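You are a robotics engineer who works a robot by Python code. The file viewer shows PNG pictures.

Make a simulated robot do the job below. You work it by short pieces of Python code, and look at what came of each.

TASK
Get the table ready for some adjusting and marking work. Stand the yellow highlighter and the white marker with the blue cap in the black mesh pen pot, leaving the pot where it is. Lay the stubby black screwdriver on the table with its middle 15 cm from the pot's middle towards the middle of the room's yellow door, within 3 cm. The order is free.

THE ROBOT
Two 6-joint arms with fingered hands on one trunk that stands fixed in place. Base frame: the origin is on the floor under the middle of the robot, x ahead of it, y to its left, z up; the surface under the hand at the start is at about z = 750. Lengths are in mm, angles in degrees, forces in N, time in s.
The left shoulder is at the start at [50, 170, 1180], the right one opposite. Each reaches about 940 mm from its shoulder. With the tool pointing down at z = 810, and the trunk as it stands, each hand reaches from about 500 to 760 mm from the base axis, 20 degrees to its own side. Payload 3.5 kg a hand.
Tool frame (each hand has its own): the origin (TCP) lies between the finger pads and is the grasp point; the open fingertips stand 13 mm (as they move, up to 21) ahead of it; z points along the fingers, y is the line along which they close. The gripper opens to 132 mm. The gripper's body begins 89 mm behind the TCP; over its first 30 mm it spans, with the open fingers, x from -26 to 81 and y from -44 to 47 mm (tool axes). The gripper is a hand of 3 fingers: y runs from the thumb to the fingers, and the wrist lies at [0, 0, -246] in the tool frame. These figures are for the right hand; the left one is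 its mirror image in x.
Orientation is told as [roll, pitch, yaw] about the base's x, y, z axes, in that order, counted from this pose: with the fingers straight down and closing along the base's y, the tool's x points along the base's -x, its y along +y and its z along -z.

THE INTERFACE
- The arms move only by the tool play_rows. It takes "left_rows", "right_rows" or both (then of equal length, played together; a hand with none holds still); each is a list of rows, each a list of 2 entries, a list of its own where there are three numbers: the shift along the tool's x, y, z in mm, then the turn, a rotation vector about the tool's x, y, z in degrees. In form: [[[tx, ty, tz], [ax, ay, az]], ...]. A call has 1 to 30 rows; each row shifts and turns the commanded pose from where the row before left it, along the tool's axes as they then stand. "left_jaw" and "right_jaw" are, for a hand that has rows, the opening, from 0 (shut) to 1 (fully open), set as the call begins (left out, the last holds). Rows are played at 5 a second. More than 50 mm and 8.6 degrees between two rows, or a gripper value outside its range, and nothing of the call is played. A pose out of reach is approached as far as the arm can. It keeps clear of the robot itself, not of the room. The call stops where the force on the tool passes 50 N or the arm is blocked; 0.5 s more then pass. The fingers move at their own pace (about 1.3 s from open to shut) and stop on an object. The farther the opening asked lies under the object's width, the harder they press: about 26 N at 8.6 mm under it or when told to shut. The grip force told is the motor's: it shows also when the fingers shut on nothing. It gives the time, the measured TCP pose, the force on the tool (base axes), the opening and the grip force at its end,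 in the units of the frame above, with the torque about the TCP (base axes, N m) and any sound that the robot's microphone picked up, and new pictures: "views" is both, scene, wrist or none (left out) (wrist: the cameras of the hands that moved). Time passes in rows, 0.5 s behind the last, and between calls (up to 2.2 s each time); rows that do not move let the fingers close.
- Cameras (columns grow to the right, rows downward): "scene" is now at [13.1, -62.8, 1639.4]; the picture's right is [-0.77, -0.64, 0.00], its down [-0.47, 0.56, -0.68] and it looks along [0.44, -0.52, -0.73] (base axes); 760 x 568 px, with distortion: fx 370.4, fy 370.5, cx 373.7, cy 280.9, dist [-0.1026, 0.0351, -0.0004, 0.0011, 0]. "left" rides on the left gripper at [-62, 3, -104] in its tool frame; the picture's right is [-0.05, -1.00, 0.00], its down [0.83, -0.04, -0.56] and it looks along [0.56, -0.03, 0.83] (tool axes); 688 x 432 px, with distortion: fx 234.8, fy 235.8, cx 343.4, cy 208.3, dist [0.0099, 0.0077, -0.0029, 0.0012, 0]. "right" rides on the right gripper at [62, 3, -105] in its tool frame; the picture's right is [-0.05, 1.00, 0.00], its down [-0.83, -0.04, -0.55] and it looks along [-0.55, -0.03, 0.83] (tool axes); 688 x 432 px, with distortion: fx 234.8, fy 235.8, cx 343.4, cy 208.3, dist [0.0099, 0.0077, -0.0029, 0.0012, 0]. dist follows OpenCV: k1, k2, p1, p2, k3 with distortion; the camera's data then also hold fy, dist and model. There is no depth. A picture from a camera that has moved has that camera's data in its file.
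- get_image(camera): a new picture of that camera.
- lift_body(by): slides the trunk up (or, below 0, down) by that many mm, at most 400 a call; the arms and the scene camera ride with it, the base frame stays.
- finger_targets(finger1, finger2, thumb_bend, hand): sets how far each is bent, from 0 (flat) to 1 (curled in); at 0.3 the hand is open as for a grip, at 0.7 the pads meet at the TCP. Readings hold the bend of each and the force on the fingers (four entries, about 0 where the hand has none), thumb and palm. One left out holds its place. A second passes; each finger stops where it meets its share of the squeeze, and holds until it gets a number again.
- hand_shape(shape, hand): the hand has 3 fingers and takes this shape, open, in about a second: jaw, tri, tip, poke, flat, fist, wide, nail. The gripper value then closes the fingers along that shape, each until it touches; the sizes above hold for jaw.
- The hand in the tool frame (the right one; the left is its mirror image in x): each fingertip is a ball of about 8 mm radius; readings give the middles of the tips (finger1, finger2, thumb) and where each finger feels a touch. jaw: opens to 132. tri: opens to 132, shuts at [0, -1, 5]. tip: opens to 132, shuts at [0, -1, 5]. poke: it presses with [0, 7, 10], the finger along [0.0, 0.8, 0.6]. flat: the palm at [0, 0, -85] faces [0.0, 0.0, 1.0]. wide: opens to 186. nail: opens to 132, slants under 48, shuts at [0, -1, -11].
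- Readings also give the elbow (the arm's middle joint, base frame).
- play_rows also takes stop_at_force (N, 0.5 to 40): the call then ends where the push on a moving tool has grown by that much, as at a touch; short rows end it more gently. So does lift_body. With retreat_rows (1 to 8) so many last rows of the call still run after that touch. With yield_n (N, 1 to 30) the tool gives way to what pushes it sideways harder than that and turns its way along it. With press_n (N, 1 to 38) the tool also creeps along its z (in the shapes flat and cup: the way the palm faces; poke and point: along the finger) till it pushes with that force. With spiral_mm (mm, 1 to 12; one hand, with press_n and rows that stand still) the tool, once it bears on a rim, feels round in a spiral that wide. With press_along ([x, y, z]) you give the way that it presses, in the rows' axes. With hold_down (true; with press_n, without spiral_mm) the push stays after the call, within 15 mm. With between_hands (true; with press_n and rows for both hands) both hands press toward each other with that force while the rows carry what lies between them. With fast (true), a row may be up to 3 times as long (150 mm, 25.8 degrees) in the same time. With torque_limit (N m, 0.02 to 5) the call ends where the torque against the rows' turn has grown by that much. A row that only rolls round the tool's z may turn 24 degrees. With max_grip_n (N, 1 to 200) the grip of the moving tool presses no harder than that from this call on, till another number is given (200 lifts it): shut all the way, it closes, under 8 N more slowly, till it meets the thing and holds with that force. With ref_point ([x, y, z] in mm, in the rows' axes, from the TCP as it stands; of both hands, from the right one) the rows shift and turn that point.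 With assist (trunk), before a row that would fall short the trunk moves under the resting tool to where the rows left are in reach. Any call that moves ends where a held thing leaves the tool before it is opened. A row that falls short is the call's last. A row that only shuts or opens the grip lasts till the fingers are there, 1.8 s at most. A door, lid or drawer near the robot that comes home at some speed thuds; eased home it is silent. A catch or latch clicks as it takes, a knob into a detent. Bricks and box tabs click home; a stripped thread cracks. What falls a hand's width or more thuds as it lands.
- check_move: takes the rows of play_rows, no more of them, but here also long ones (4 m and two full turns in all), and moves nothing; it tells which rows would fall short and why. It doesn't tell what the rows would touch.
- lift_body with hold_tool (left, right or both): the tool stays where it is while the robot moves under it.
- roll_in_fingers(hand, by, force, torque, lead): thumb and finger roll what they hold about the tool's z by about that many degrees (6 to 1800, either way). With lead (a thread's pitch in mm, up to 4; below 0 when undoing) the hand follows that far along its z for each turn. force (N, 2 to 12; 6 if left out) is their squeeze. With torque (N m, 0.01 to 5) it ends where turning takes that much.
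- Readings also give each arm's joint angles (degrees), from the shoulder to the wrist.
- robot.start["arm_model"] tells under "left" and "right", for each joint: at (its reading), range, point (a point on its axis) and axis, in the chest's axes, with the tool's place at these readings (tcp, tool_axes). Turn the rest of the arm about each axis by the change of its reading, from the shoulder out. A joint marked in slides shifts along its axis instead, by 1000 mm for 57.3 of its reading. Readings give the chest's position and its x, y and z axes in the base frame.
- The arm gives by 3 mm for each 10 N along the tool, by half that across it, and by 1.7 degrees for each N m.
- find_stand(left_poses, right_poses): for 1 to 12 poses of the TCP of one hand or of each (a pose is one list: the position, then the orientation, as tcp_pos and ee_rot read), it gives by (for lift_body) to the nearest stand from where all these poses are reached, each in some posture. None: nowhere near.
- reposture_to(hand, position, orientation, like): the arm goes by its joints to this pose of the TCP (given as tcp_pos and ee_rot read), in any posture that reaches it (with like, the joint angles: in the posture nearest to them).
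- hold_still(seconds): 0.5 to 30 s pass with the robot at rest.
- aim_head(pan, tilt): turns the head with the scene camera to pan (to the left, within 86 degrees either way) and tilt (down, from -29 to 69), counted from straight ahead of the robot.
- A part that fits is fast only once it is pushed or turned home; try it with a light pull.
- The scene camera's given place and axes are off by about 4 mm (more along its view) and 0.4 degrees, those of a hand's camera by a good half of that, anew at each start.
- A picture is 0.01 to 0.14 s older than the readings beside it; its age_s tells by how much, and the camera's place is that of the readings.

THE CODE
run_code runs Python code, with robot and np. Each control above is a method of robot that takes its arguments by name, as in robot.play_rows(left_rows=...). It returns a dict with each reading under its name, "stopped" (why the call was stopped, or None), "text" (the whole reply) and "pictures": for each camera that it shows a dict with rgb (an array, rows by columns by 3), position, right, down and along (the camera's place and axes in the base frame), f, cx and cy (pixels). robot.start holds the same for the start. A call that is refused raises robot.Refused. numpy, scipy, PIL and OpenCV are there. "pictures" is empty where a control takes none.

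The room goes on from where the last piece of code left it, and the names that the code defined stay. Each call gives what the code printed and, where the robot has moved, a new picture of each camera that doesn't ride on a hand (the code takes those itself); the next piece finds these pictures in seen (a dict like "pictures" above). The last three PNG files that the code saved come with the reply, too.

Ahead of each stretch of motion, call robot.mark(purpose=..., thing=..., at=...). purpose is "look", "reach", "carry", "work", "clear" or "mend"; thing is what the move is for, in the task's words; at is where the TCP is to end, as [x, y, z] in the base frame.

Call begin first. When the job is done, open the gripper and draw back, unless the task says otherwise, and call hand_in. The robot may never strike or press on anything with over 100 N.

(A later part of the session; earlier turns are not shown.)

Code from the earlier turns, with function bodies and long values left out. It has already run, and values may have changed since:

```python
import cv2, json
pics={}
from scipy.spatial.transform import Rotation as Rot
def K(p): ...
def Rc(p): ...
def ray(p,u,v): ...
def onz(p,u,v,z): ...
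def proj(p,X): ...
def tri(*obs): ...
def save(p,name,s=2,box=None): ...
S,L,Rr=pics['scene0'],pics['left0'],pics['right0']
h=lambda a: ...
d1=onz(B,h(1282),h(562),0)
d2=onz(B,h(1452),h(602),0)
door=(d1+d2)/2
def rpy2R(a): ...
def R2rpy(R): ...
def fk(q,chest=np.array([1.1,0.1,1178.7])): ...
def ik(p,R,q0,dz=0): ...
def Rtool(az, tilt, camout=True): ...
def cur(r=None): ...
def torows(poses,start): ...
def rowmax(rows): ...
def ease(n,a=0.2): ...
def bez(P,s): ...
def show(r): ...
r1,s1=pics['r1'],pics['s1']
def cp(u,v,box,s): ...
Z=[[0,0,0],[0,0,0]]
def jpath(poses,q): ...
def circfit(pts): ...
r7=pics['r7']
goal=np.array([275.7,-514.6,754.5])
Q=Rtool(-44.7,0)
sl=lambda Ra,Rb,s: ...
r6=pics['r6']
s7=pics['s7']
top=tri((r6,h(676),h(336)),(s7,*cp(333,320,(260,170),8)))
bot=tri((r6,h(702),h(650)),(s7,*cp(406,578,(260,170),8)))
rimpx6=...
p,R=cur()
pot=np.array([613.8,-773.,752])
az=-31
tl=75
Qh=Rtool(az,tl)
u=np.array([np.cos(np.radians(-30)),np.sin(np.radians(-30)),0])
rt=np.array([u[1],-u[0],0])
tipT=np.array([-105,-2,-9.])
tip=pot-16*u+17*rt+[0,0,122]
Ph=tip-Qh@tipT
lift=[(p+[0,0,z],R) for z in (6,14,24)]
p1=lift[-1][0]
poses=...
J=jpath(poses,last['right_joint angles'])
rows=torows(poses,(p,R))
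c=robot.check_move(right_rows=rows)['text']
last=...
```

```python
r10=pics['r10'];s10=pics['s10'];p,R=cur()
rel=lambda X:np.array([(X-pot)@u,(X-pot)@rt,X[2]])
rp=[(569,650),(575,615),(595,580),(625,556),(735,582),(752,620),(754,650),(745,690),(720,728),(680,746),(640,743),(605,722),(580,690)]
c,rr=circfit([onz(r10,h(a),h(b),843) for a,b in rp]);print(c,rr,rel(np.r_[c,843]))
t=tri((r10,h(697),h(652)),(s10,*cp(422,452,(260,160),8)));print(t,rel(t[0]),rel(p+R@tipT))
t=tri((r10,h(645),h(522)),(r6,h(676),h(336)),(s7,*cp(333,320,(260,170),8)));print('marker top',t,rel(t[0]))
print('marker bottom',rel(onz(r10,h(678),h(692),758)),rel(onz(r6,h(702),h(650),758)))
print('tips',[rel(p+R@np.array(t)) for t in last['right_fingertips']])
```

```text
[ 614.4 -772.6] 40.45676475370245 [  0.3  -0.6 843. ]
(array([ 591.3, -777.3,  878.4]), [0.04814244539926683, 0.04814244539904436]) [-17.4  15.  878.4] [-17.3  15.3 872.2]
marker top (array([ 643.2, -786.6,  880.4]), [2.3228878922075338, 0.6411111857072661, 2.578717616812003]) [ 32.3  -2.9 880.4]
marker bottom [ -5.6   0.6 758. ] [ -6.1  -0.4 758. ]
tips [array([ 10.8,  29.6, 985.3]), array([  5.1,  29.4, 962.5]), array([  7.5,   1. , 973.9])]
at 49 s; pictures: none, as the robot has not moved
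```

```python
p,R=cur()
goal=np.array([p[0],p[1],868.5])-1*u+2*rt
rows=torows([(p+(goal-p)*s,R) for s in ease(10,0.4)],(p,R))
robot.mark(purpose="carry",thing="yellow highlighter",at=goal.tolist())
last=robot.play_rows(right_rows=rows,views='both');show(last)
pics['r11']=last['pictures']['right'];save(pics['r11'],'r11.png')
```

```text
stopped None
time 51.7
right_tcp_pos [618.7, -801.0, 868.7]
right_ee_rot [0.2, 74.9, 149.3]
right_ft_force [0.2, -0.1, 0.5]
right_moment [0.02, 0.03, 0.02]
right_opening 10.7
right_gripper_force 7.8
right_finger forces [3.4, 3.4, 0.0, 0.0, 6.8, 0.0]
right_fingertips [[11.6, 11.9, -10.9], [-11.9, 11.8, -10.5], [-0.8, -16.9, -10.6]]
right_joint angles [54.3, 68.5, 0.0, 14.4, 102.5, -23.0, -20.0]
chest position [1.1, -0.2, 1178.7]
["right joints allow a turn about the tool's z of: [190.0, -150.0]"]
at 52 s; pictures: scene, r11.png
```

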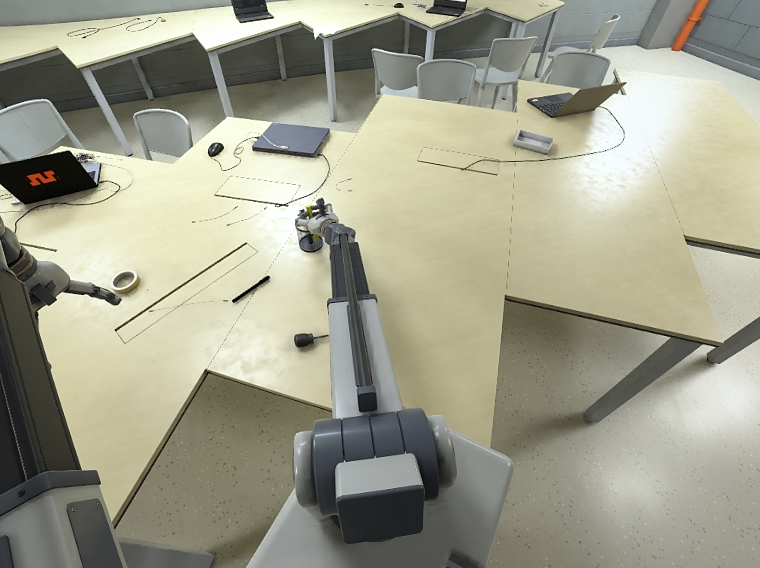

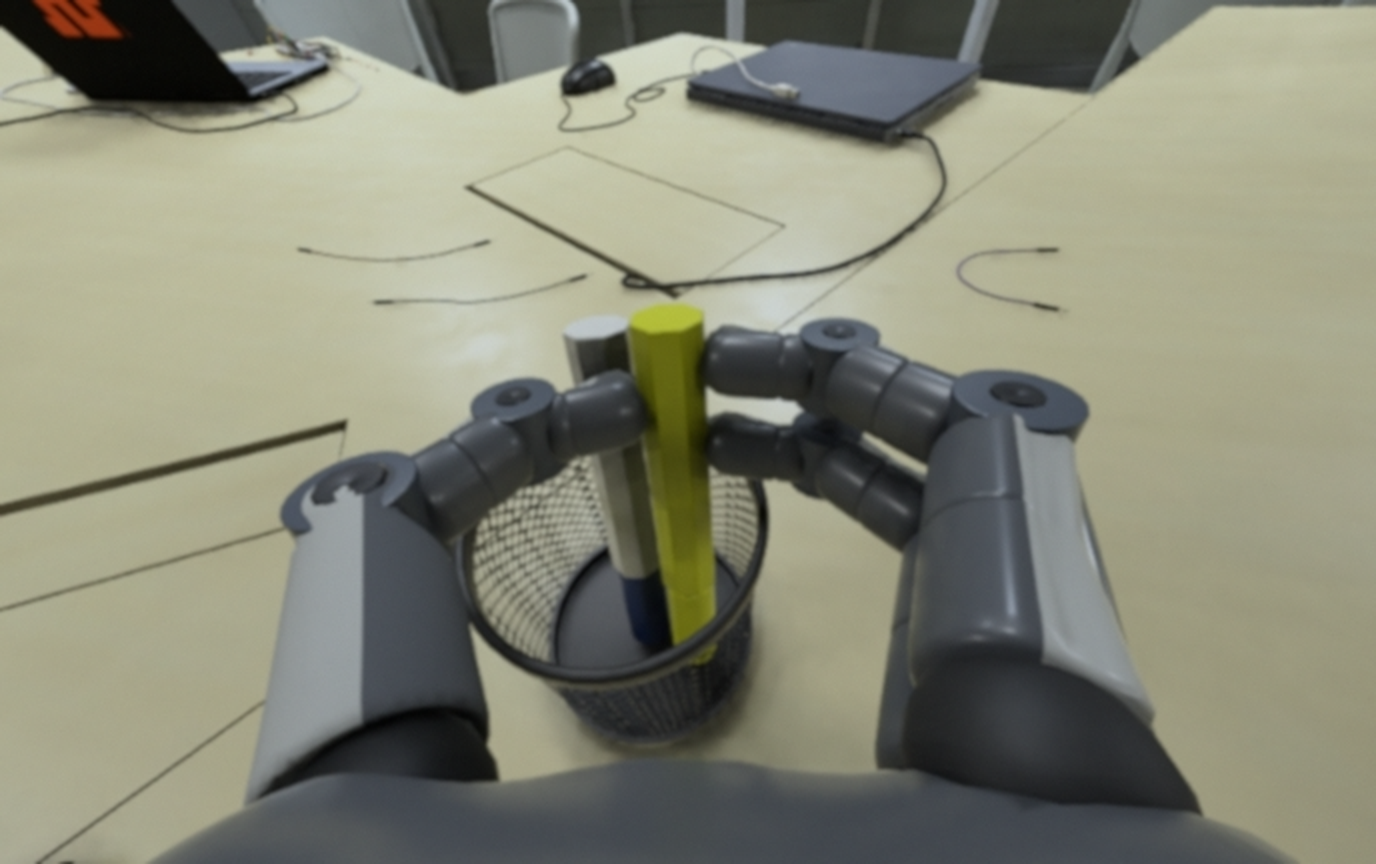

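```python
robot.mark(purpose="clear",thing="yellow highlighter",at=list(last['right_tcp_pos']))
last=robot.play_rows(right_rows=[Z]*3,right_jaw=31/132,views='both');show(last)
pics['r12']=last['pictures']['right'];pics['s12']=last['pictures']['scene'];save(pics['r12'],'r12.png')
```

```text
stopped None
time 53.5
right_tcp_pos [618.7, -800.9, 868.7]
right_ee_rot [0.1, 75.0, 149.2]
right_ft_force [0.7, -0.8, 0.0]
right_moment [0.01, -0.01, -0.02]
right_opening 29.5
right_gripper_force 0.0
right_finger forces [0.0, 0.0, 0.1, 0.0, 0.1, 0.0]
right_fingertips [[12.1, 23.1, -11.5], [-12.2, 23.6, -11.0], [0.0, -25.1, -11.7]]
right_joint angles [54.3, 68.6, 0.0, 14.4, 102.4, -23.0, -19.9]
chest position [1.1, -0.2, 1178.6]
["right joints allow a turn about the tool's z of: [190.0, -150.0]"]
at 54 s; pictures: scene, r12.png
```

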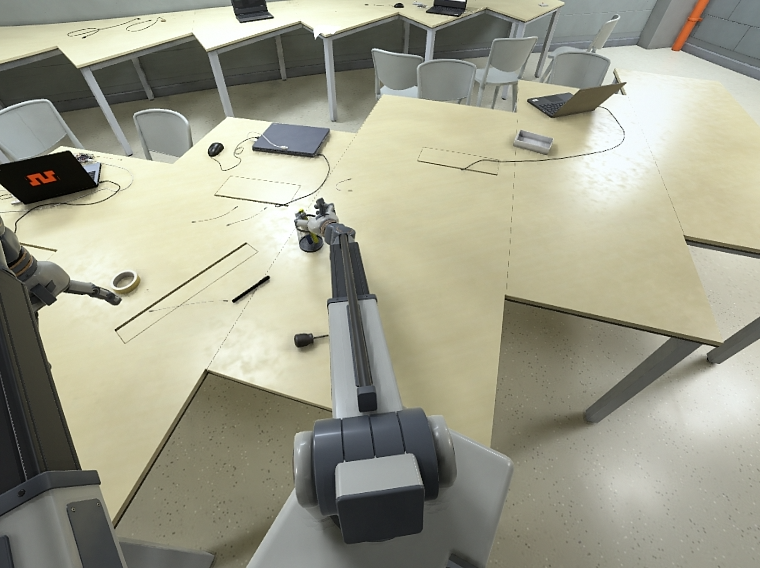

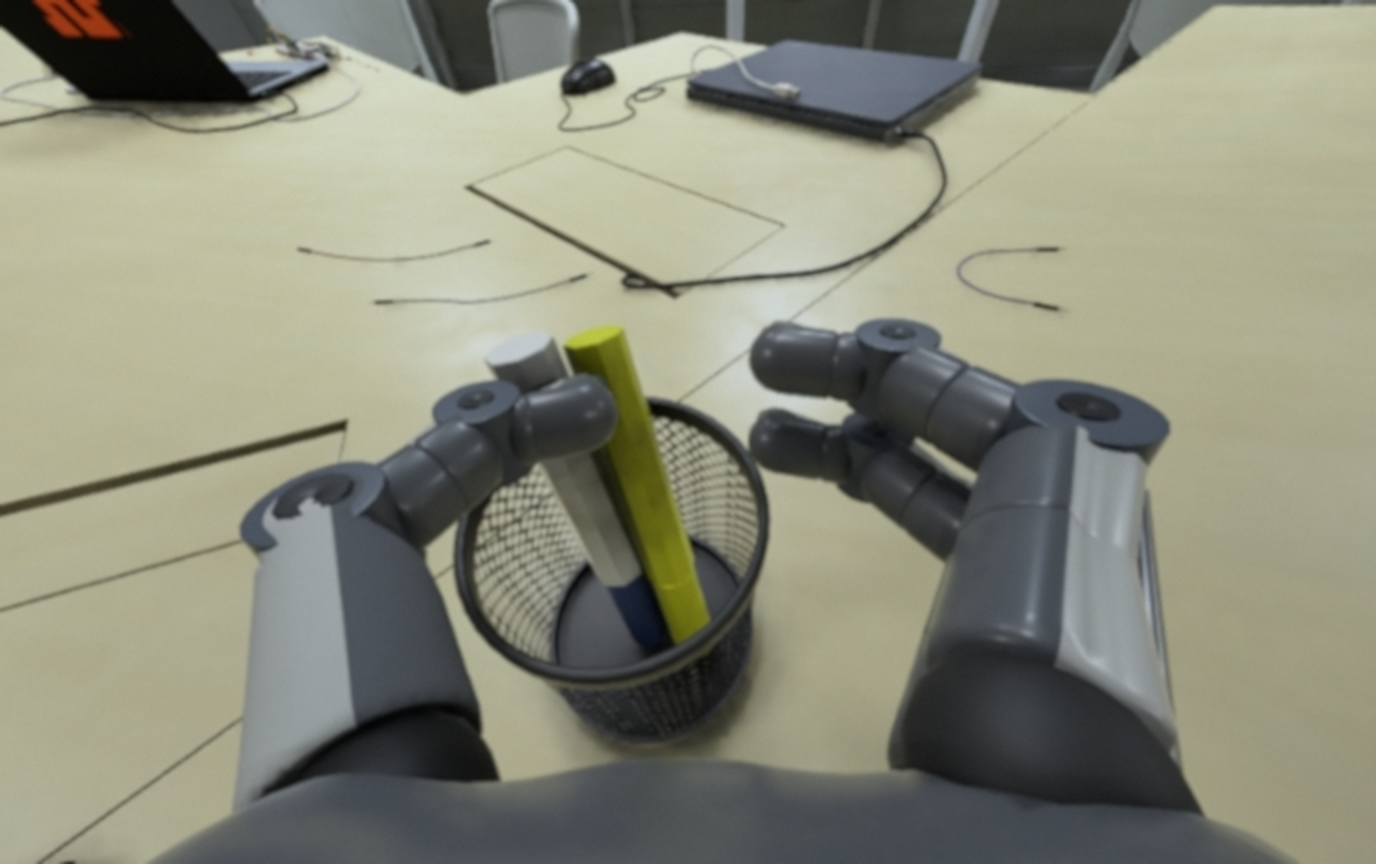

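```python
r8=pics['r8']
print('tip',tri((r7,h(463),h(218)),(r1,h(1321),h(283)),(r8,h(271),h(229))))
print('colour change',tri((r7,h(414),h(220)),(r1,*cp(760,198,(520,110),6)),(r8,h(168),h(231))))
def dark(p,box,thr):
    g=p['rgb'].astype(float).mean(2);m=np.zeros(g.shape,bool);x0,y0,x1,y1=box;m[y0:y1,x0:x1]=g[y0:y1,x0:x1]<thr;return m
views=[(r1,dark(r1,(530,120,670,178),78)),(r7,dark(r7,(55,80,240,150),78)),(Rr,dark(Rr,(325,55,380,115),100)),(s7,dark(s7,(290,328,333,352),110))]
views=[(p_,cv2.morphologyEx(m.astype(np.uint8),cv2.MORPH_CLOSE,np.ones((5,5),np.uint8))>0) for p_,m in views]
a=np.array([np.cos(np.radians(45)),np.sin(np.radians(45)),0]);b=np.array([-a[1],a[0],0]);T0=np.array([363,-491.7,0])
g=np.mgrid[30:110:1,-26:27:1,748:795:1].reshape(3,-1).T
X=T0+g[:,[0]]*a+g[:,[1]]*b+g[:,[2]]*np.array([0,0,1.])
ok=np.ones(len(X),bool)
for p_,m in views[:2]+views[3:]:
    uv=np.round(proj(p_,X)).astype(int);uv[:,0]=uv[:,0].clip(0,m.shape[1]-1);uv[:,1]=uv[:,1].clip(0,m.shape[0]-1);ok&=m[uv[:,1],uv[:,0]]
G=g[ok]
for s in range(36,104,4):
    k=G[G[:,0]==s]
    if len(k):print(s,'lat',k[:,1].min(),k[:,1].max(),'z',k[:,2].min(),k[:,2].max(),'c',k[:,1:].mean(0))
```

```text
tip (array([ 363.9, -491.5,  756.2]), [1.1820262318460113, 2.71707793587168, 1.6218961840248227])
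colour change (array([ 375.3, -481.6,  760.5]), [1.323011737198442, 3.0456258849286795, 1.7609844391380318])
36 lat -4 12 z 748 765 c [  5.6 757.5]
40 lat -7 14 z 748 768 c [  5.1 757.2]
44 lat -13 16 z 748 772 c [  1.9 758.9]
48 lat -13 17 z 748 775 c [  1.2 759.6]
52 lat -13 18 z 748 779 c [  1.2 760.2]
56 lat -14 19 z 748 782 c [  0.9 761.3]
60 lat -15 18 z 748 785 c [  0.6 762.5]
64 lat -16 18 z 748 787 c [  0.4 763.5]
68 lat -16 18 z 748 789 c [  0.2 763.9]
72 lat -16 19 z 748 790 c [  0.2 764.4]
76 lat -17 21 z 748 791 c [  0.1 764.7]
80 lat -17 21 z 748 789 c [ -0.2 765.1]
84 lat -16 19 z 748 785 c [ -0.6 764.5]
88 lat -16 16 z 748 782 c [ -1.  763.7]
92 lat -16 14 z 748 778 c [ -1.2 762.7]
96 lat -12 2 z 753 761 c [ -8.1 757.1]
at 54 s; pictures: none, as the robot has not moved
```

```python
dv=(door-pot)[:2];dv/=np.linalg.norm(dv);tgt=pot[:2]+150*dv;print('target',tgt)
Qg=Rtool(45,-25)
gc=T0+71*a+[0,0,768.5]
Pg=gc-12*Qg[:,2];print('grasp tcp',Pg)
Ppre=Pg-70*Qg[:,2]
p,R=cur()
poses=[]
for s in ease(26,0.22):
    P=bez([p,p-120*u+[0,0,70],Ppre+[30,-60,70],Ppre],s)
    k=np.clip((s-.08)/.92,0,1);k2=np.clip((s-.2)/.8,0,1);k2=k2**1.3
    poses.append((P,Rtool(-30.8+(45+30.8)*k2,75-100*(1-(1-k)**1.15))))
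J=jpath(poses,last['right_joint angles']);print(J[::2],J[-1]);print(ik(Pg,Qg,J[-1]))
for azp in (-57,):
  for tp in (35,37):
    up=np.array([np.cos(np.radians(azp)),np.sin(np.radians(azp)),0]);Qp=Rtool(azp+180,-tp)
    Pp=np.r_[tgt,768.]-21*up-12*Qp[:,2];print(tp,Pp,ik(Pp,Qp,[57,70,0,15,0,-30,-90]))
rows=torows(poses,(p,R));print(rowmax(rows))
c=robot.check_move(right_rows=rows)['text'];print(c)
```

```text
target [ 501.7 -872.7]
grasp tcp [ 416.8 -437.9  779.4]
[[ 54.6  68.5   0.   14.3 101.9 -23.5 -19.5]
 [ 55.1  68.7   0.   13.3 101.1 -23.9 -18.8]
 [ 55.3  71.4   0.   11.3  78.  -23.2   3.4]
 [ 54.7  75.7   0.    9.4  45.9 -29.3  33.9]
 [ 54.4  79.7   0.    8.4  31.9 -42.5  43.6]
 [ 53.1  82.9   0.    7.8  23.9 -55.5  45.7]
 [ 50.5  85.    0.    7.5  17.2 -66.9  44.9]
 [ 46.5  86.    0.    7.2  10.5 -76.1  42.7]
 [ 41.4  85.7   0.    6.9   3.4 -83.   39.7]
 [ 35.5  84.4   0.    6.5  -4.2 -87.5  36.3]
 [ 29.2  82.    0.    6.  -11.9 -89.6  32.7]
 [ 24.   79.3   0.    5.4 -18.4 -89.5  29.7]
 [ 21.3  77.4   0.    5.  -22.  -88.5  27.8]] [ 20.7  77.    0.    4.9 -22.7 -88.1  27.3]
[ 23.9  69.8   0.    5.3 -23.6 -80.2  27.3]
35 [ 486.6 -849.3  777.8] [ 57.4  73.3   0.   15.8   0.3 -38.3 -90.6]
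37 [ 486.4 -849.   777.6] [ 57.4  72.7   0.   15.5   0.4 -35.7 -90.6]
(np.float64(23.631926872482747), np.float64(6.885260871236334))
every row is in reach
right fingertips at the last pose, as now bent (base frame): [[466.0, -423.0, 848.0], [450.0, -438.0, 858.0], [424.0, -396.0, 854.0]]
at 54 s; pictures: scene
```

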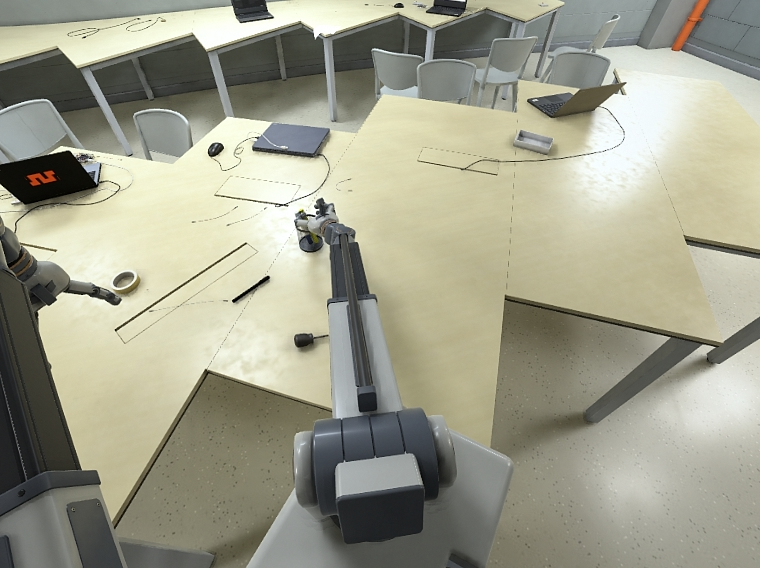

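```python
Qg=Rtool(45,-27)
Pg=gc-12*Qg[:,2];Ppre=Pg-70*Qg[:,2]
p,R=cur()
poses=[]
for s in ease(26,0.22):
    P=bez([p,p-120*u+[0,0,70],Ppre+[30,-60,70],Ppre],s)
    k=np.clip((s-.08)/.92,0,1);k2=np.clip((s-.2)/.8,0,1);k2=k2**1.3
    poses.append((P,Rtool(-30.8+(45+30.8)*k2,75-102*(1-(1-k)**1.15))))
rows=torows(poses,(p,R));print(rowmax(rows))
c=robot.check_move(right_rows=rows)['text'];assert 'every row is in reach' in c
robot.mark(purpose="reach",thing="stubby black screwdriver",at=Ppre.tolist())
last=robot.play_rows(right_rows=rows,views='both');show(last)
pics['r13']=last['pictures']['right'];pics['s13']=last['pictures']['scene'];save(pics['r13'],'r13.png');save(pics['s13'],'s13.png',8,(260,170,380,290))
if not last['stopped']:
    last=robot.hand_shape(shape='jaw',hand='right');show(last)
    pics['r14']=robot.get_image(camera='right')['pictures']['right'];save(pics['r14'],'r14.png')
```

```text
(np.float64(23.711772584163725), np.float64(6.94960959832422))
stopped None
time 59.9
right_tcp_pos [440.7, -416.3, 842.5]
right_ee_rot [-0.1, -26.8, -134.8]
right_ft_force [-0.5, -0.3, -0.3]
right_moment [0.01, -0.02, 0.0]
right_opening 29.5
right_gripper_force 0.0
right_finger forces [0.0, 0.1, 0.0, 0.0, 0.0, 0.1]
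right_fingertips [[12.1, 23.1, -11.5], [-12.2, 23.6, -11.0], [0.0, -25.1, -11.7]]
right_joint angles [19.6, 76.8, 0.0, 5.2, -24.1, -89.1, 28.2]
chest position [1.2, 0.3, 1178.6]
["right joints allow a turn about the tool's z of: [140.0, -200.0]"]
stopped None
time 60.8
right_tcp_pos [441.1, -415.8, 842.1]
right_ee_rot [-0.1, -26.8, -134.8]
right_ft_force [-0.1, -0.1, 0.6]
right_moment [0.0, 0.03, -0.02]
right_opening 125.5
right_gripper_force 0.0
right_finger forces [0.0, 0.0, 0.1, 0.0, 0.0, 0.1]
right_fingertips [[12.3, 69.8, 5.9], [-12.5, 69.9, 5.3], [-0.7, -73.2, 4.7]]
right_joint angles [19.6, 76.8, 0.0, 5.2, -24.1, -89.1, 28.3]
chest position [1.2, 0.3, 1178.6]
[]
at 61 s; pictures: scene, r13.png, s13.png, r14.png
```

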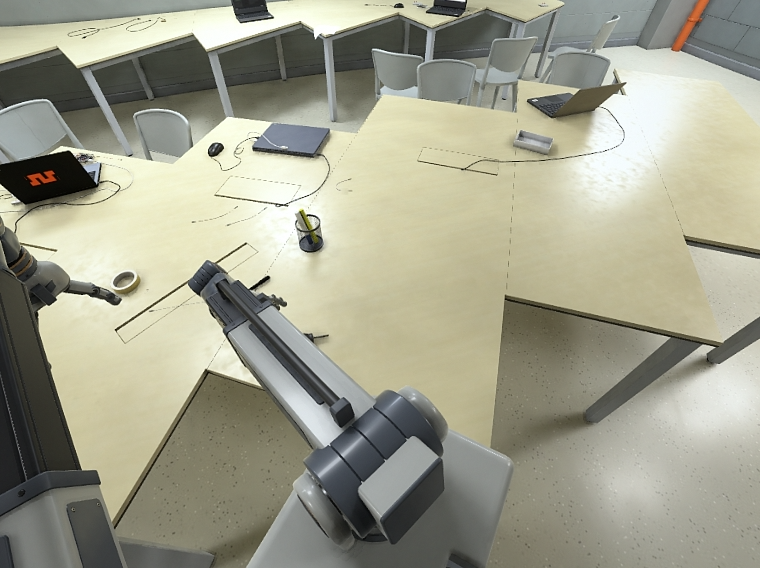

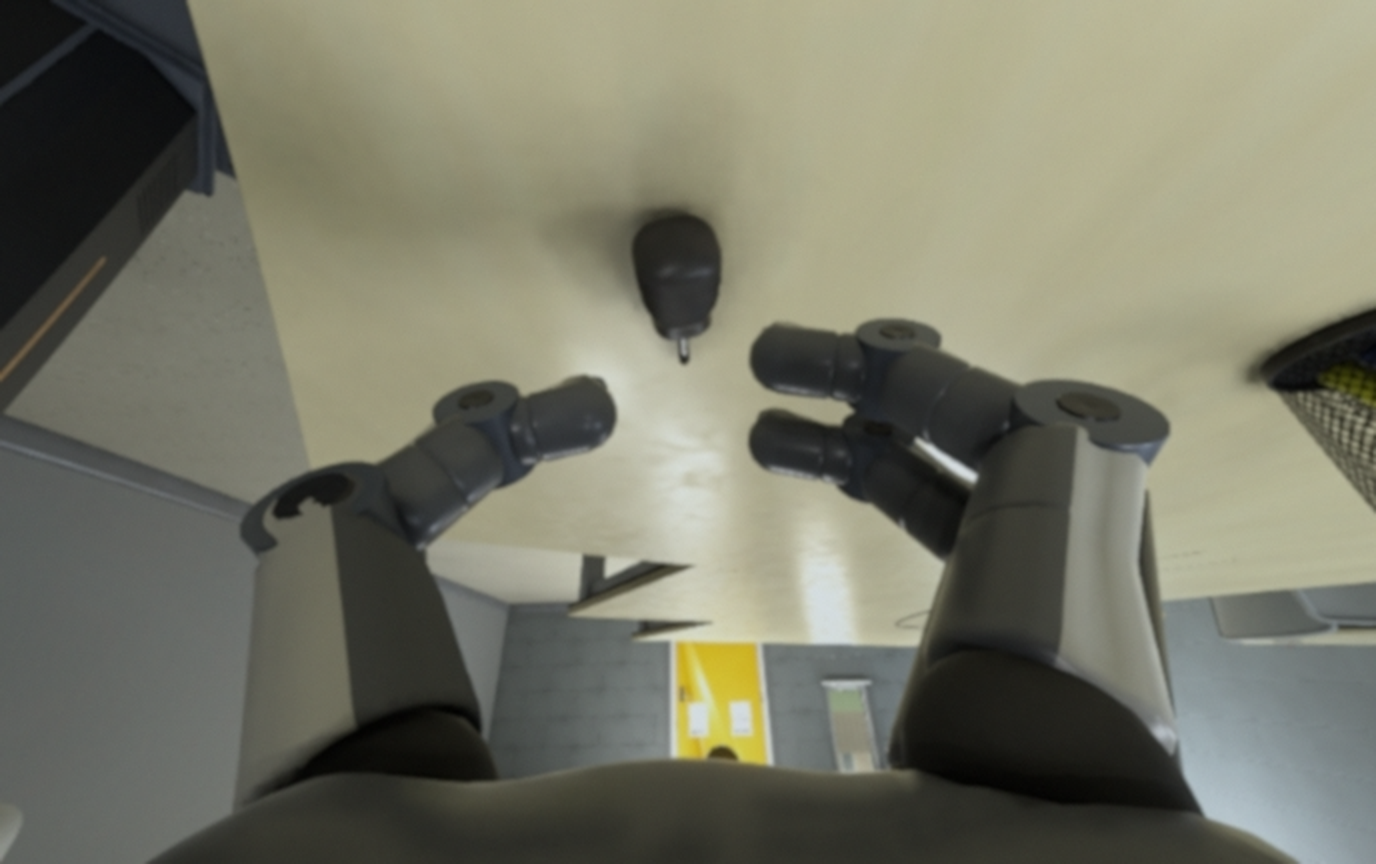

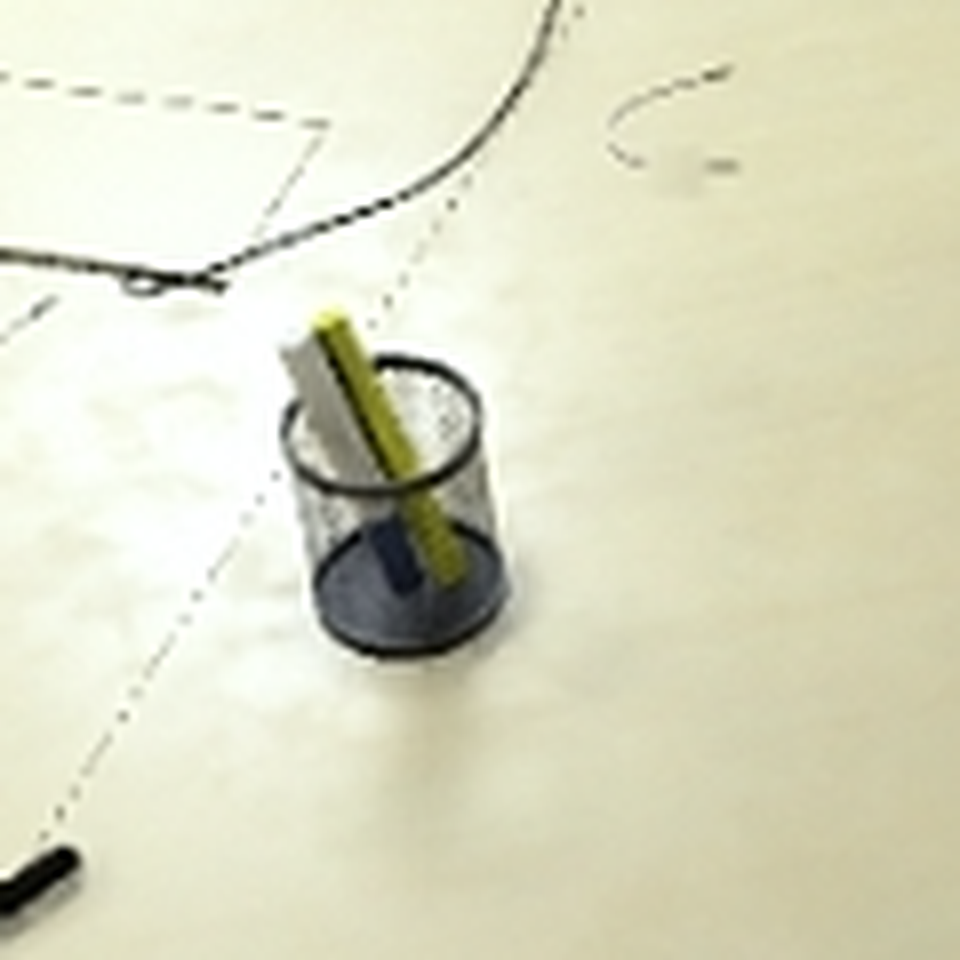

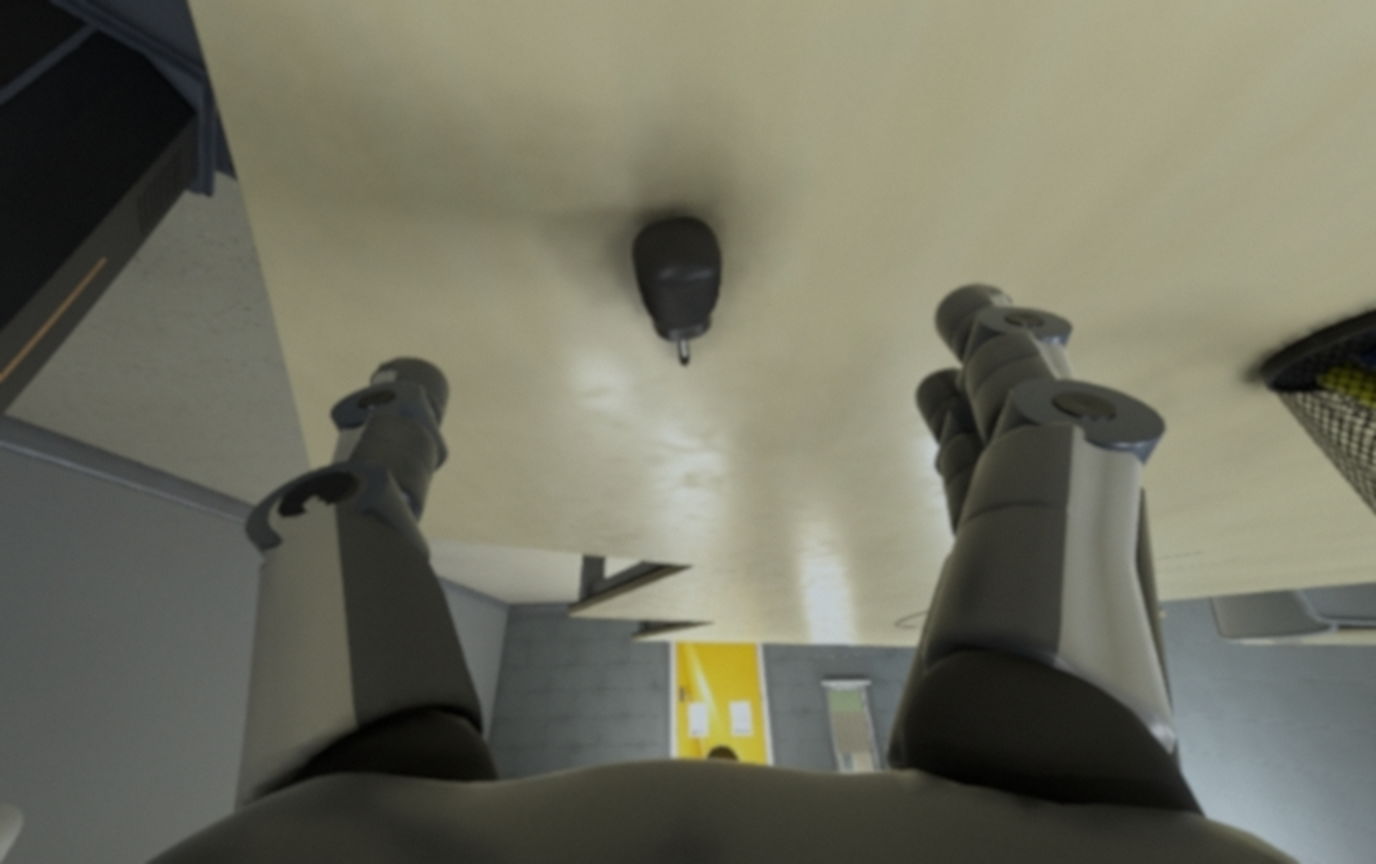

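```python
r13=pics['r13'];r14=pics['r14'];p,R=cur()
print('door seen at',proj(r13,[np.r_[d1[:2],1000],np.r_[d2[:2],1000],np.r_[door[:2],1000]])*2,'(observed 765, 676, 720)')
o,d=ray(r13,h(720.5),h(710));print('bearing from hand cam',np.degrees(np.arctan2(d[1],d[0])),'predicted',np.degrees(np.arctan2(*(door-o)[[1,0]])))
e1=onz(r14,h(633),h(255),769);e2=onz(r14,h(721),h(255),769);m=(e1+e2)/2
print(m,np.linalg.norm(e1-e2),'s,lat',(m-T0)@a,(m-T0)@b,'tool',R.T@(m-p))
t=onz(r14,h(685),h(363),756);print(t,(t-T0)@a,(t-T0)@b,R.T@(t-p))
print(proj(r14,[gc])*2)
```

```text
door seen at [[757.1 691.4]
 [672.3 693.2]
 [714.6 692.3]] (observed 765, 676, 720)
bearing from hand cam -134.21012272153533 predicted -134.68794570603754
[ 426.3 -427.4  769. ] 32.506263928391455 s,lat 90.2760871736346 0.7282959064466751 tool [16.3 -2.2 73.6]
[ 365.6 -486.7  756. ] 5.3762024021125026 1.7056890759167698 [-53.6  -3.4 123.5]
[[681.4 291.4]]
at 61 s; pictures: none, as the robot has not moved
```

```python
p,R=cur()
goal=gc+0.5*b-12*Qg[:,2]+[0,0,1.0]
rows=torows([(p+(goal-p)*s,sl(R,Qg,s)) for s in ease(8,0.4)],(p,R))
robot.mark(purpose="reach",thing="stubby black screwdriver",at=goal.tolist())
last=robot.play_rows(right_rows=rows,right_jaw=54/132,views='wrist');show(last)
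p,R=cur();print(goal,[p+R@np.array(t) for t in last['right_fingertips']])
pics['r15']=last['pictures']['right'];save(pics['r15'],'r15.png')
```

```text
stopped None
time 63.0
right_tcp_pos [416.4, -438.9, 779.9]
right_ee_rot [0.0, -27.1, -135.1]
right_ft_force [-0.4, -0.6, 0.1]
right_moment [0.04, 0.03, 0.01]
right_opening 53.6
right_gripper_force 0.0
right_finger forces [0.1, 0.1, 0.0, 0.1, 0.1, 0.0]
right_fingertips [[12.6, 33.9, 5.0], [-12.4, 34.8, 5.1], [0.7, -35.6, 4.6]]
right_joint angles [22.9, 69.6, 0.0, 5.5, -25.2, -81.4, 28.6]
chest position [1.2, 0.2, 1178.7]
["right joints allow a turn about the tool's z of: [140.0, -200.0]"]
[ 416.7 -437.3  780.2] [array([ 446.7, -456.6,  769.7]), array([ 431.5, -473. ,  781. ]), array([ 390.2, -414.7,  775.5])]
at 63 s; pictures: scene, r15.png
```

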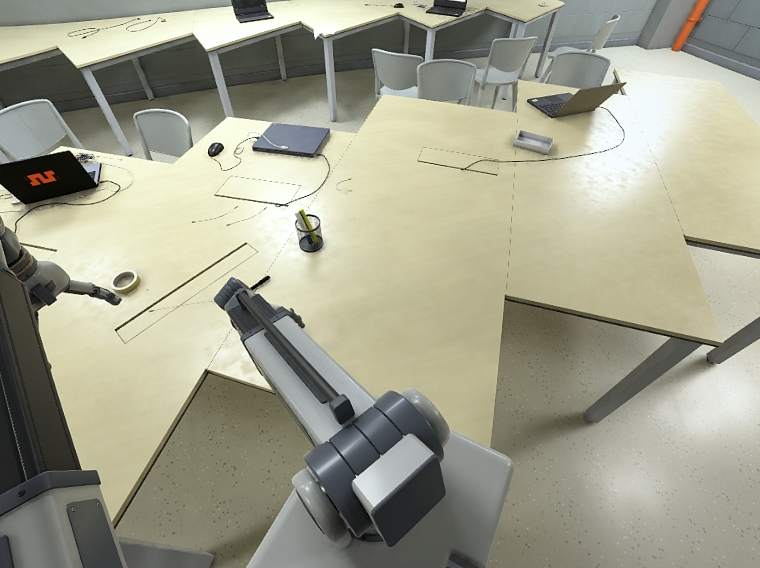

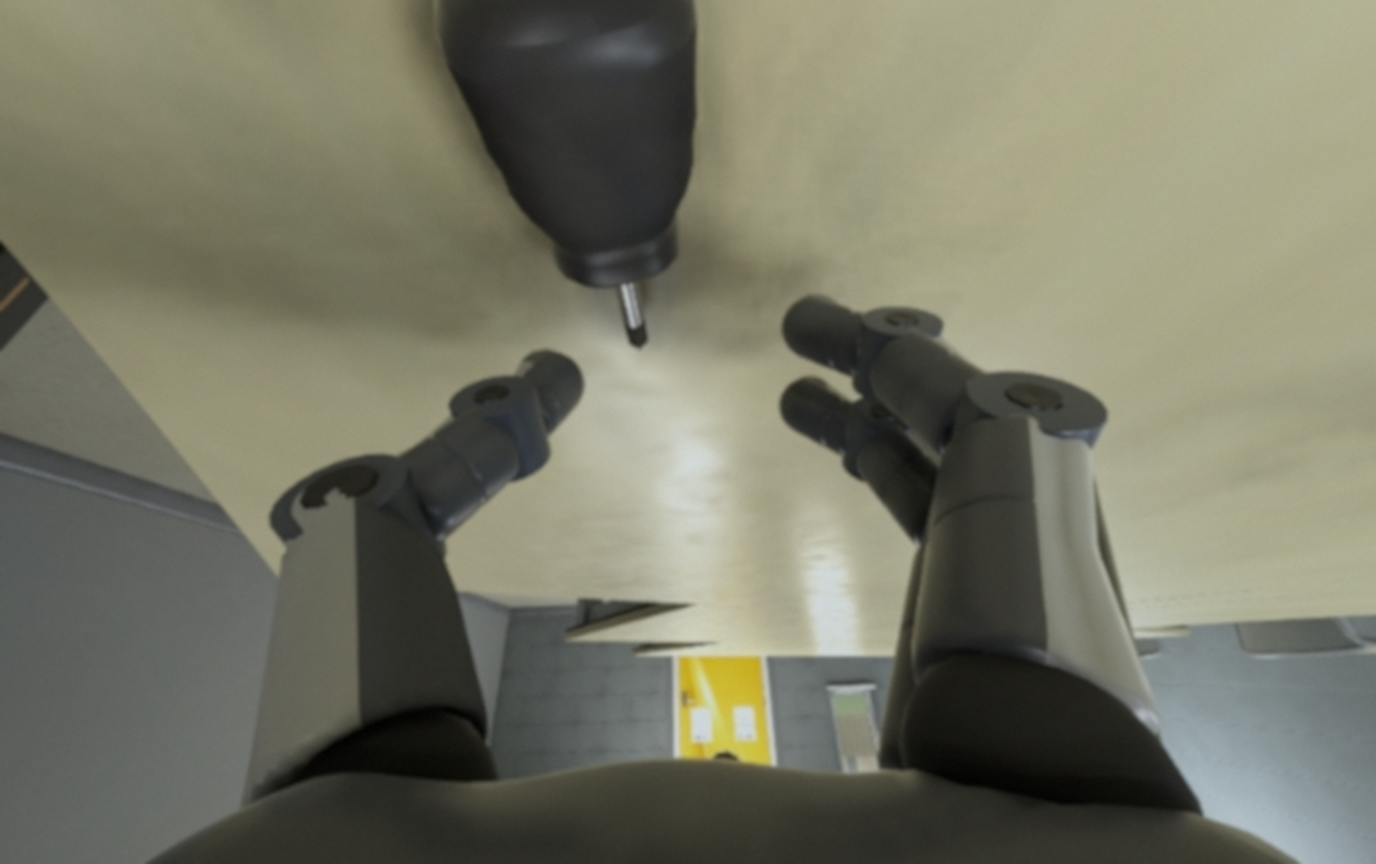

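```python
print(last['text'])
for c in ('right','left','scene'):
    r=robot.get_image(camera=c);pics[c+'16']=r['pictures'][c]
save(pics['right16'],'r16.png');save(pics['left16'],'l16.png');save(pics['scene16'],'s16.png',5,(200,240,400,420))
r15=pics['r15']
t=onz(r15,h(640),h(348),756);print('tip',t,(t-T0)@a,(t-T0)@b)
e1=onz(r15,h(440),h(30),769);e2=onz(r15,h(696),h(30),769);m=(e1+e2)/2
print(m,np.linalg.norm(e1-e2),'s,lat',(m-T0)@a,(m-T0)@b)
```

```text
time: 63.0
left_tcp_pos: [607.0, -118.3, 1110.7]
left_ee_rot: [0.1, 0.2, 0.1]
left_ft_force: [-0.7, 0.2, 0.0]
left_moment: [0.02, 0.02, 0.01]
left_opening: 131.9
left_gripper_force: 0.1
left_shape: jaw
left_bend: [0.3, 0.3, 0.3]
left_finger forces: [0.0, 0.1, 0.0, 0.0, 0.1, 0.1]
left_fingertips: [[-12.3, 73.4, 5.1], [11.9, 74.2, 4.4], [0.7, -75.8, 4.6]]
left_joint angles: [-27.4, 105.8, 0.0, 13.2, 0.0, -105.8, 117.4]
left_elbow: [520.0, -73.8, 1331.8]
right_tcp_pos: [416.4, -438.9, 779.9]
right_ee_rot: [0.0, -27.1, -135.1]
right_ft_force: [-0.4, -0.6, 0.1]
right_moment: [0.04, 0.03, 0.01]
right_opening: 53.6
right_gripper_force: 0.0
right_shape: jaw
right_bend: [0.54, 0.54, 0.53]
right_finger forces: [0.1, 0.1, 0.0, 0.1, 0.1, 0.0]
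right_fingertips: [[12.6, 33.9, 5.0], [-12.4, 34.8, 5.1], [0.7, -35.6, 4.6]]
right_joint angles: [22.9, 69.6, 0.0, 5.5, -25.2, -81.4, 28.6]
right_elbow: [409.0, -323.6, 1032.9]
right joints allow a turn about the tool's z of: [140.0, -200.0]
trunk travel left (down, up): [-665.0, 45.0]
chest position: [1.2, 0.2, 1178.7]
chest axes: [[1.0, 0.0, -0.0009], [0.0, 1.0, 0.0006], [0.0009, -0.0006, 1.0]]
head pan, tilt: [-62.1, 49.9]
tip [ 400.1 -435.5  756. ] 65.94799408253441 13.506096648798492
[ 461.4 -377.7  769. ] 33.541075790997795 s,lat 150.14870230430097 11.056206386861085
at 63 s; pictures: r16.png, l16.png, s16.png
```

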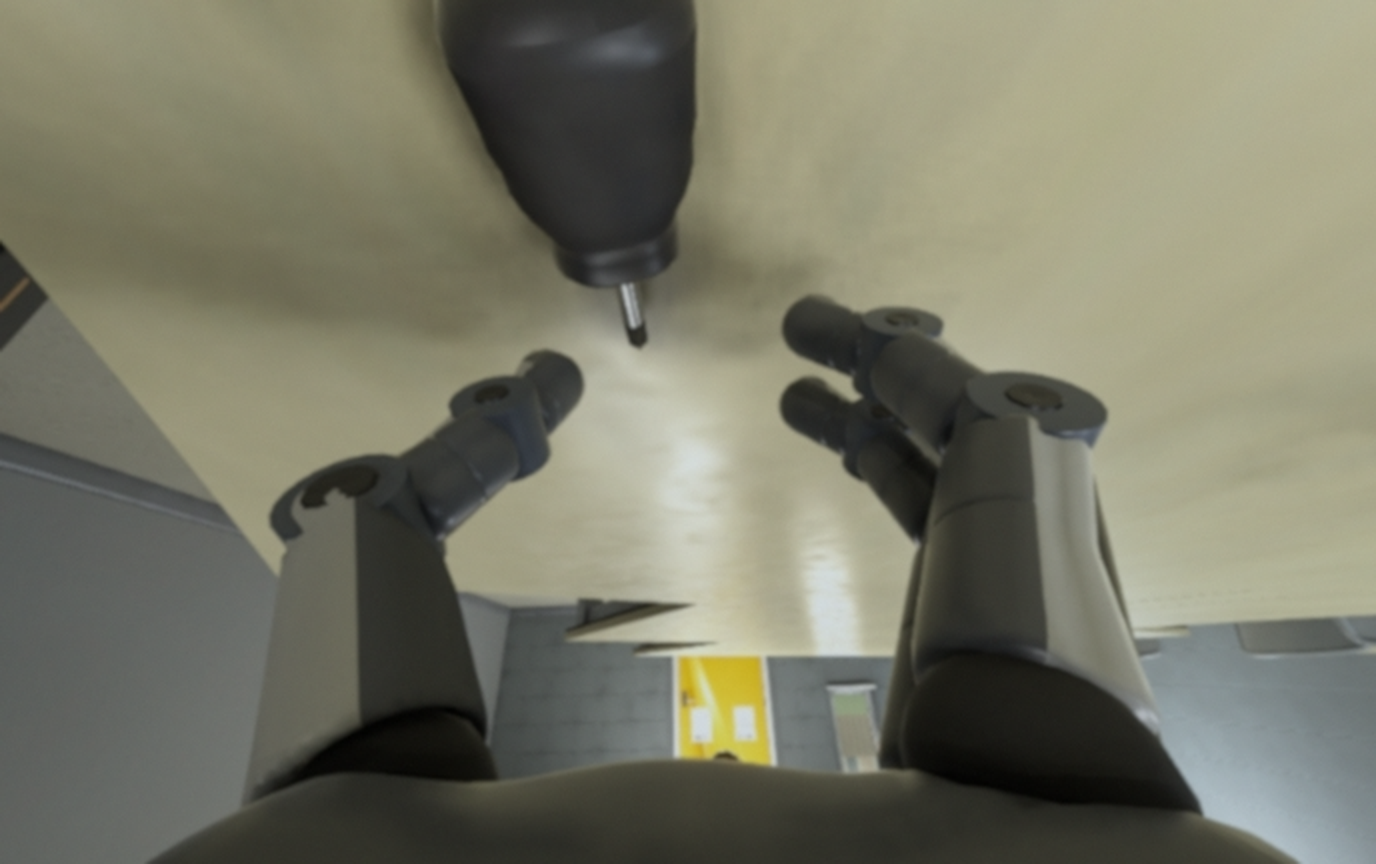

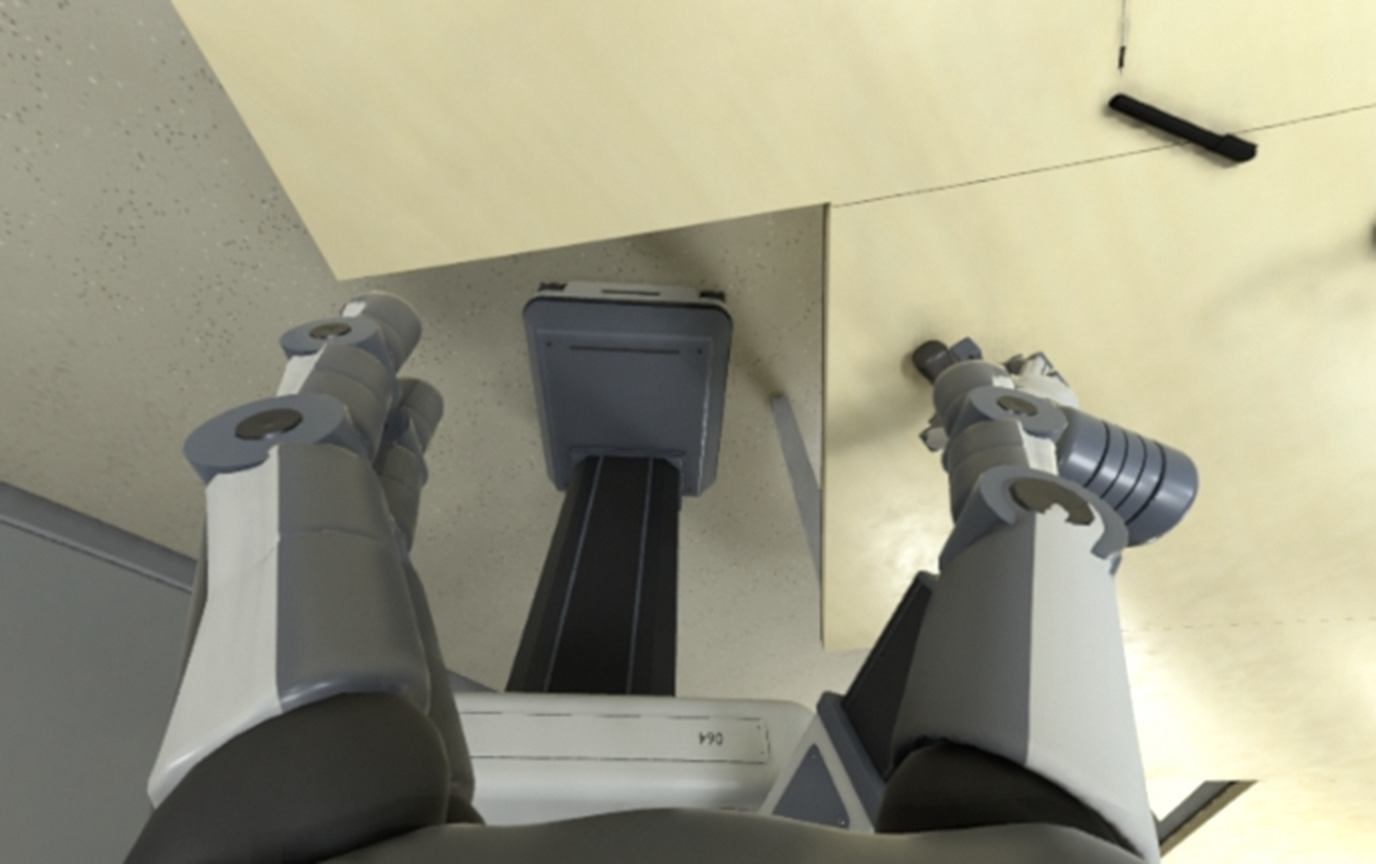

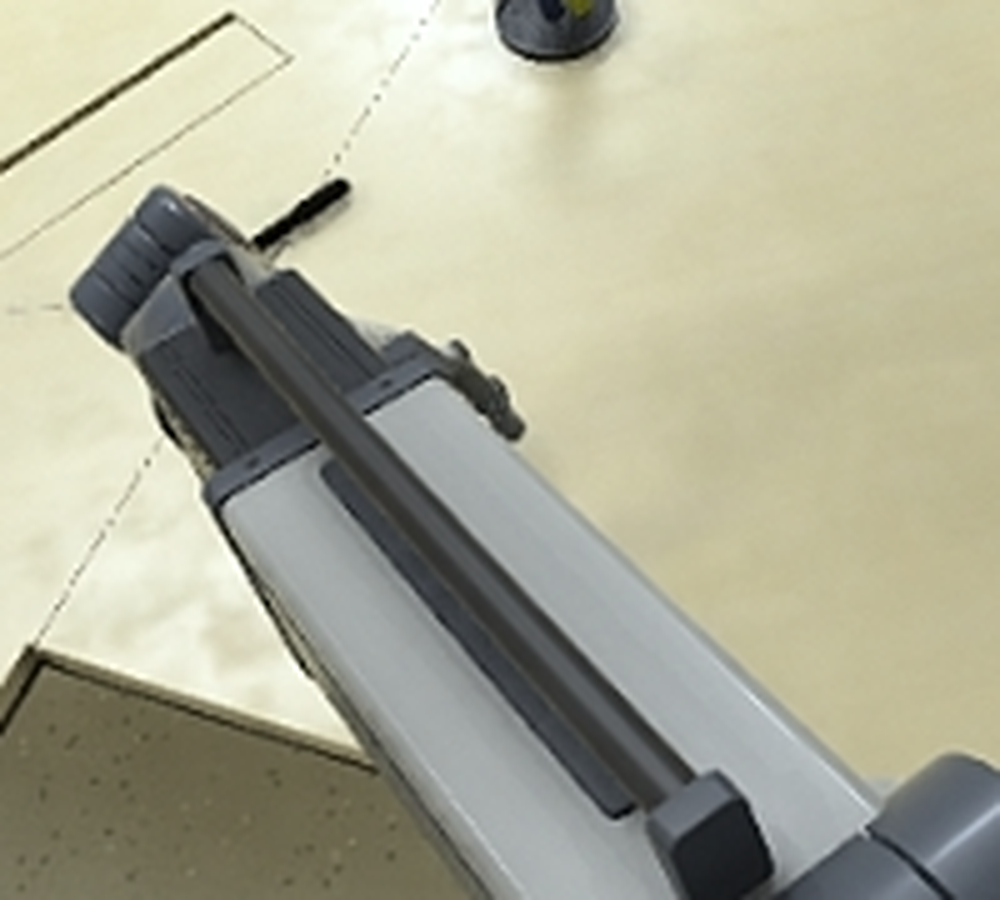

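```python
sl_=lambda X:np.array([(X-T0)@a,(X-T0)@b,X[2]])
for nm,pp,px in (('r14',r14,((655,322),(710,320))),('r15',r15,((556,256),(677,246)))):
    e=[onz(pp,h(x),h(y),765) for x,y in px];print(nm,'collar',sl_((e[0]+e[1])/2),np.linalg.norm(e[0]-e[1]))
print('left cam handle end',sl_(onz(pics['left16'],h(929),h(356),770)))
gc2=gc+59.5*a+11.3*b
Qg=Rtool(44,-31)
p,R=cur()
goal=gc2-5*Qg[:,2]+[0,0,0.5]
d=goal-p;print(goal,d@a,d@b,d[2])
poses=[]
for s in ease(8,0.4):
    kb=min(1,s/0.4);kb=1-(1-kb)**2
    poses.append((p+(d@a)*s*a+(d@b)*kb*b+[0,0,d[2]*s],sl(R,Qg,s)))
rows=torows(poses,(p,R))
robot.mark(purpose="mend",thing="stubby black screwdriver",at=goal.tolist())
last=robot.play_rows(right_rows=rows,views='wrist');show(last)
p,R=cur();print([sl_(p+R@np.array(t)) for t in last['right_fingertips']],sl_(gc2))
pics['r17']=last['pictures']['right'];save(pics['r17'],'r17.png')
```

```text
r14 collar [ 49.5   0.9 765. ] 24.75443614638504
r15 collar [110.6  12.2 765. ] 25.83925027057231
left cam handle end [150.6  12.  770. ]
[ 449.1 -389.6  773.3] 57.9800579985717 11.679320799641843 -6.614163496489368
stopped None
time 65.0
right_tcp_pos [448.9, -388.3, 773.9]
right_ee_rot [0.0, -31.1, -136.1]
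right_ft_force [0.0, 0.7, 0.0]
right_moment [-0.01, 0.0, -0.03]
right_opening 54.4
right_gripper_force 0.1
right_finger forces [0.1, 0.1, 0.1, 0.0, 0.0, 0.0]
right_fingertips [[12.5, 34.3, 4.9], [-11.7, 34.7, 4.9], [0.7, -35.6, 4.6]]
right_joint angles [14.8, 69.1, 0.0, 6.9, -26.2, -86.7, 36.9]
chest position [1.2, 0.3, 1178.6]
["right joints allow a turn about the tool's z of: [130.0, -210.0]"]
[array([141.4, -22.1, 763.2]), array([120.6, -22.1, 775.7]), array([132.8,  48. , 769.6])] [130.5  11.3 768.5]
at 65 s; pictures: scene, r17.png
```

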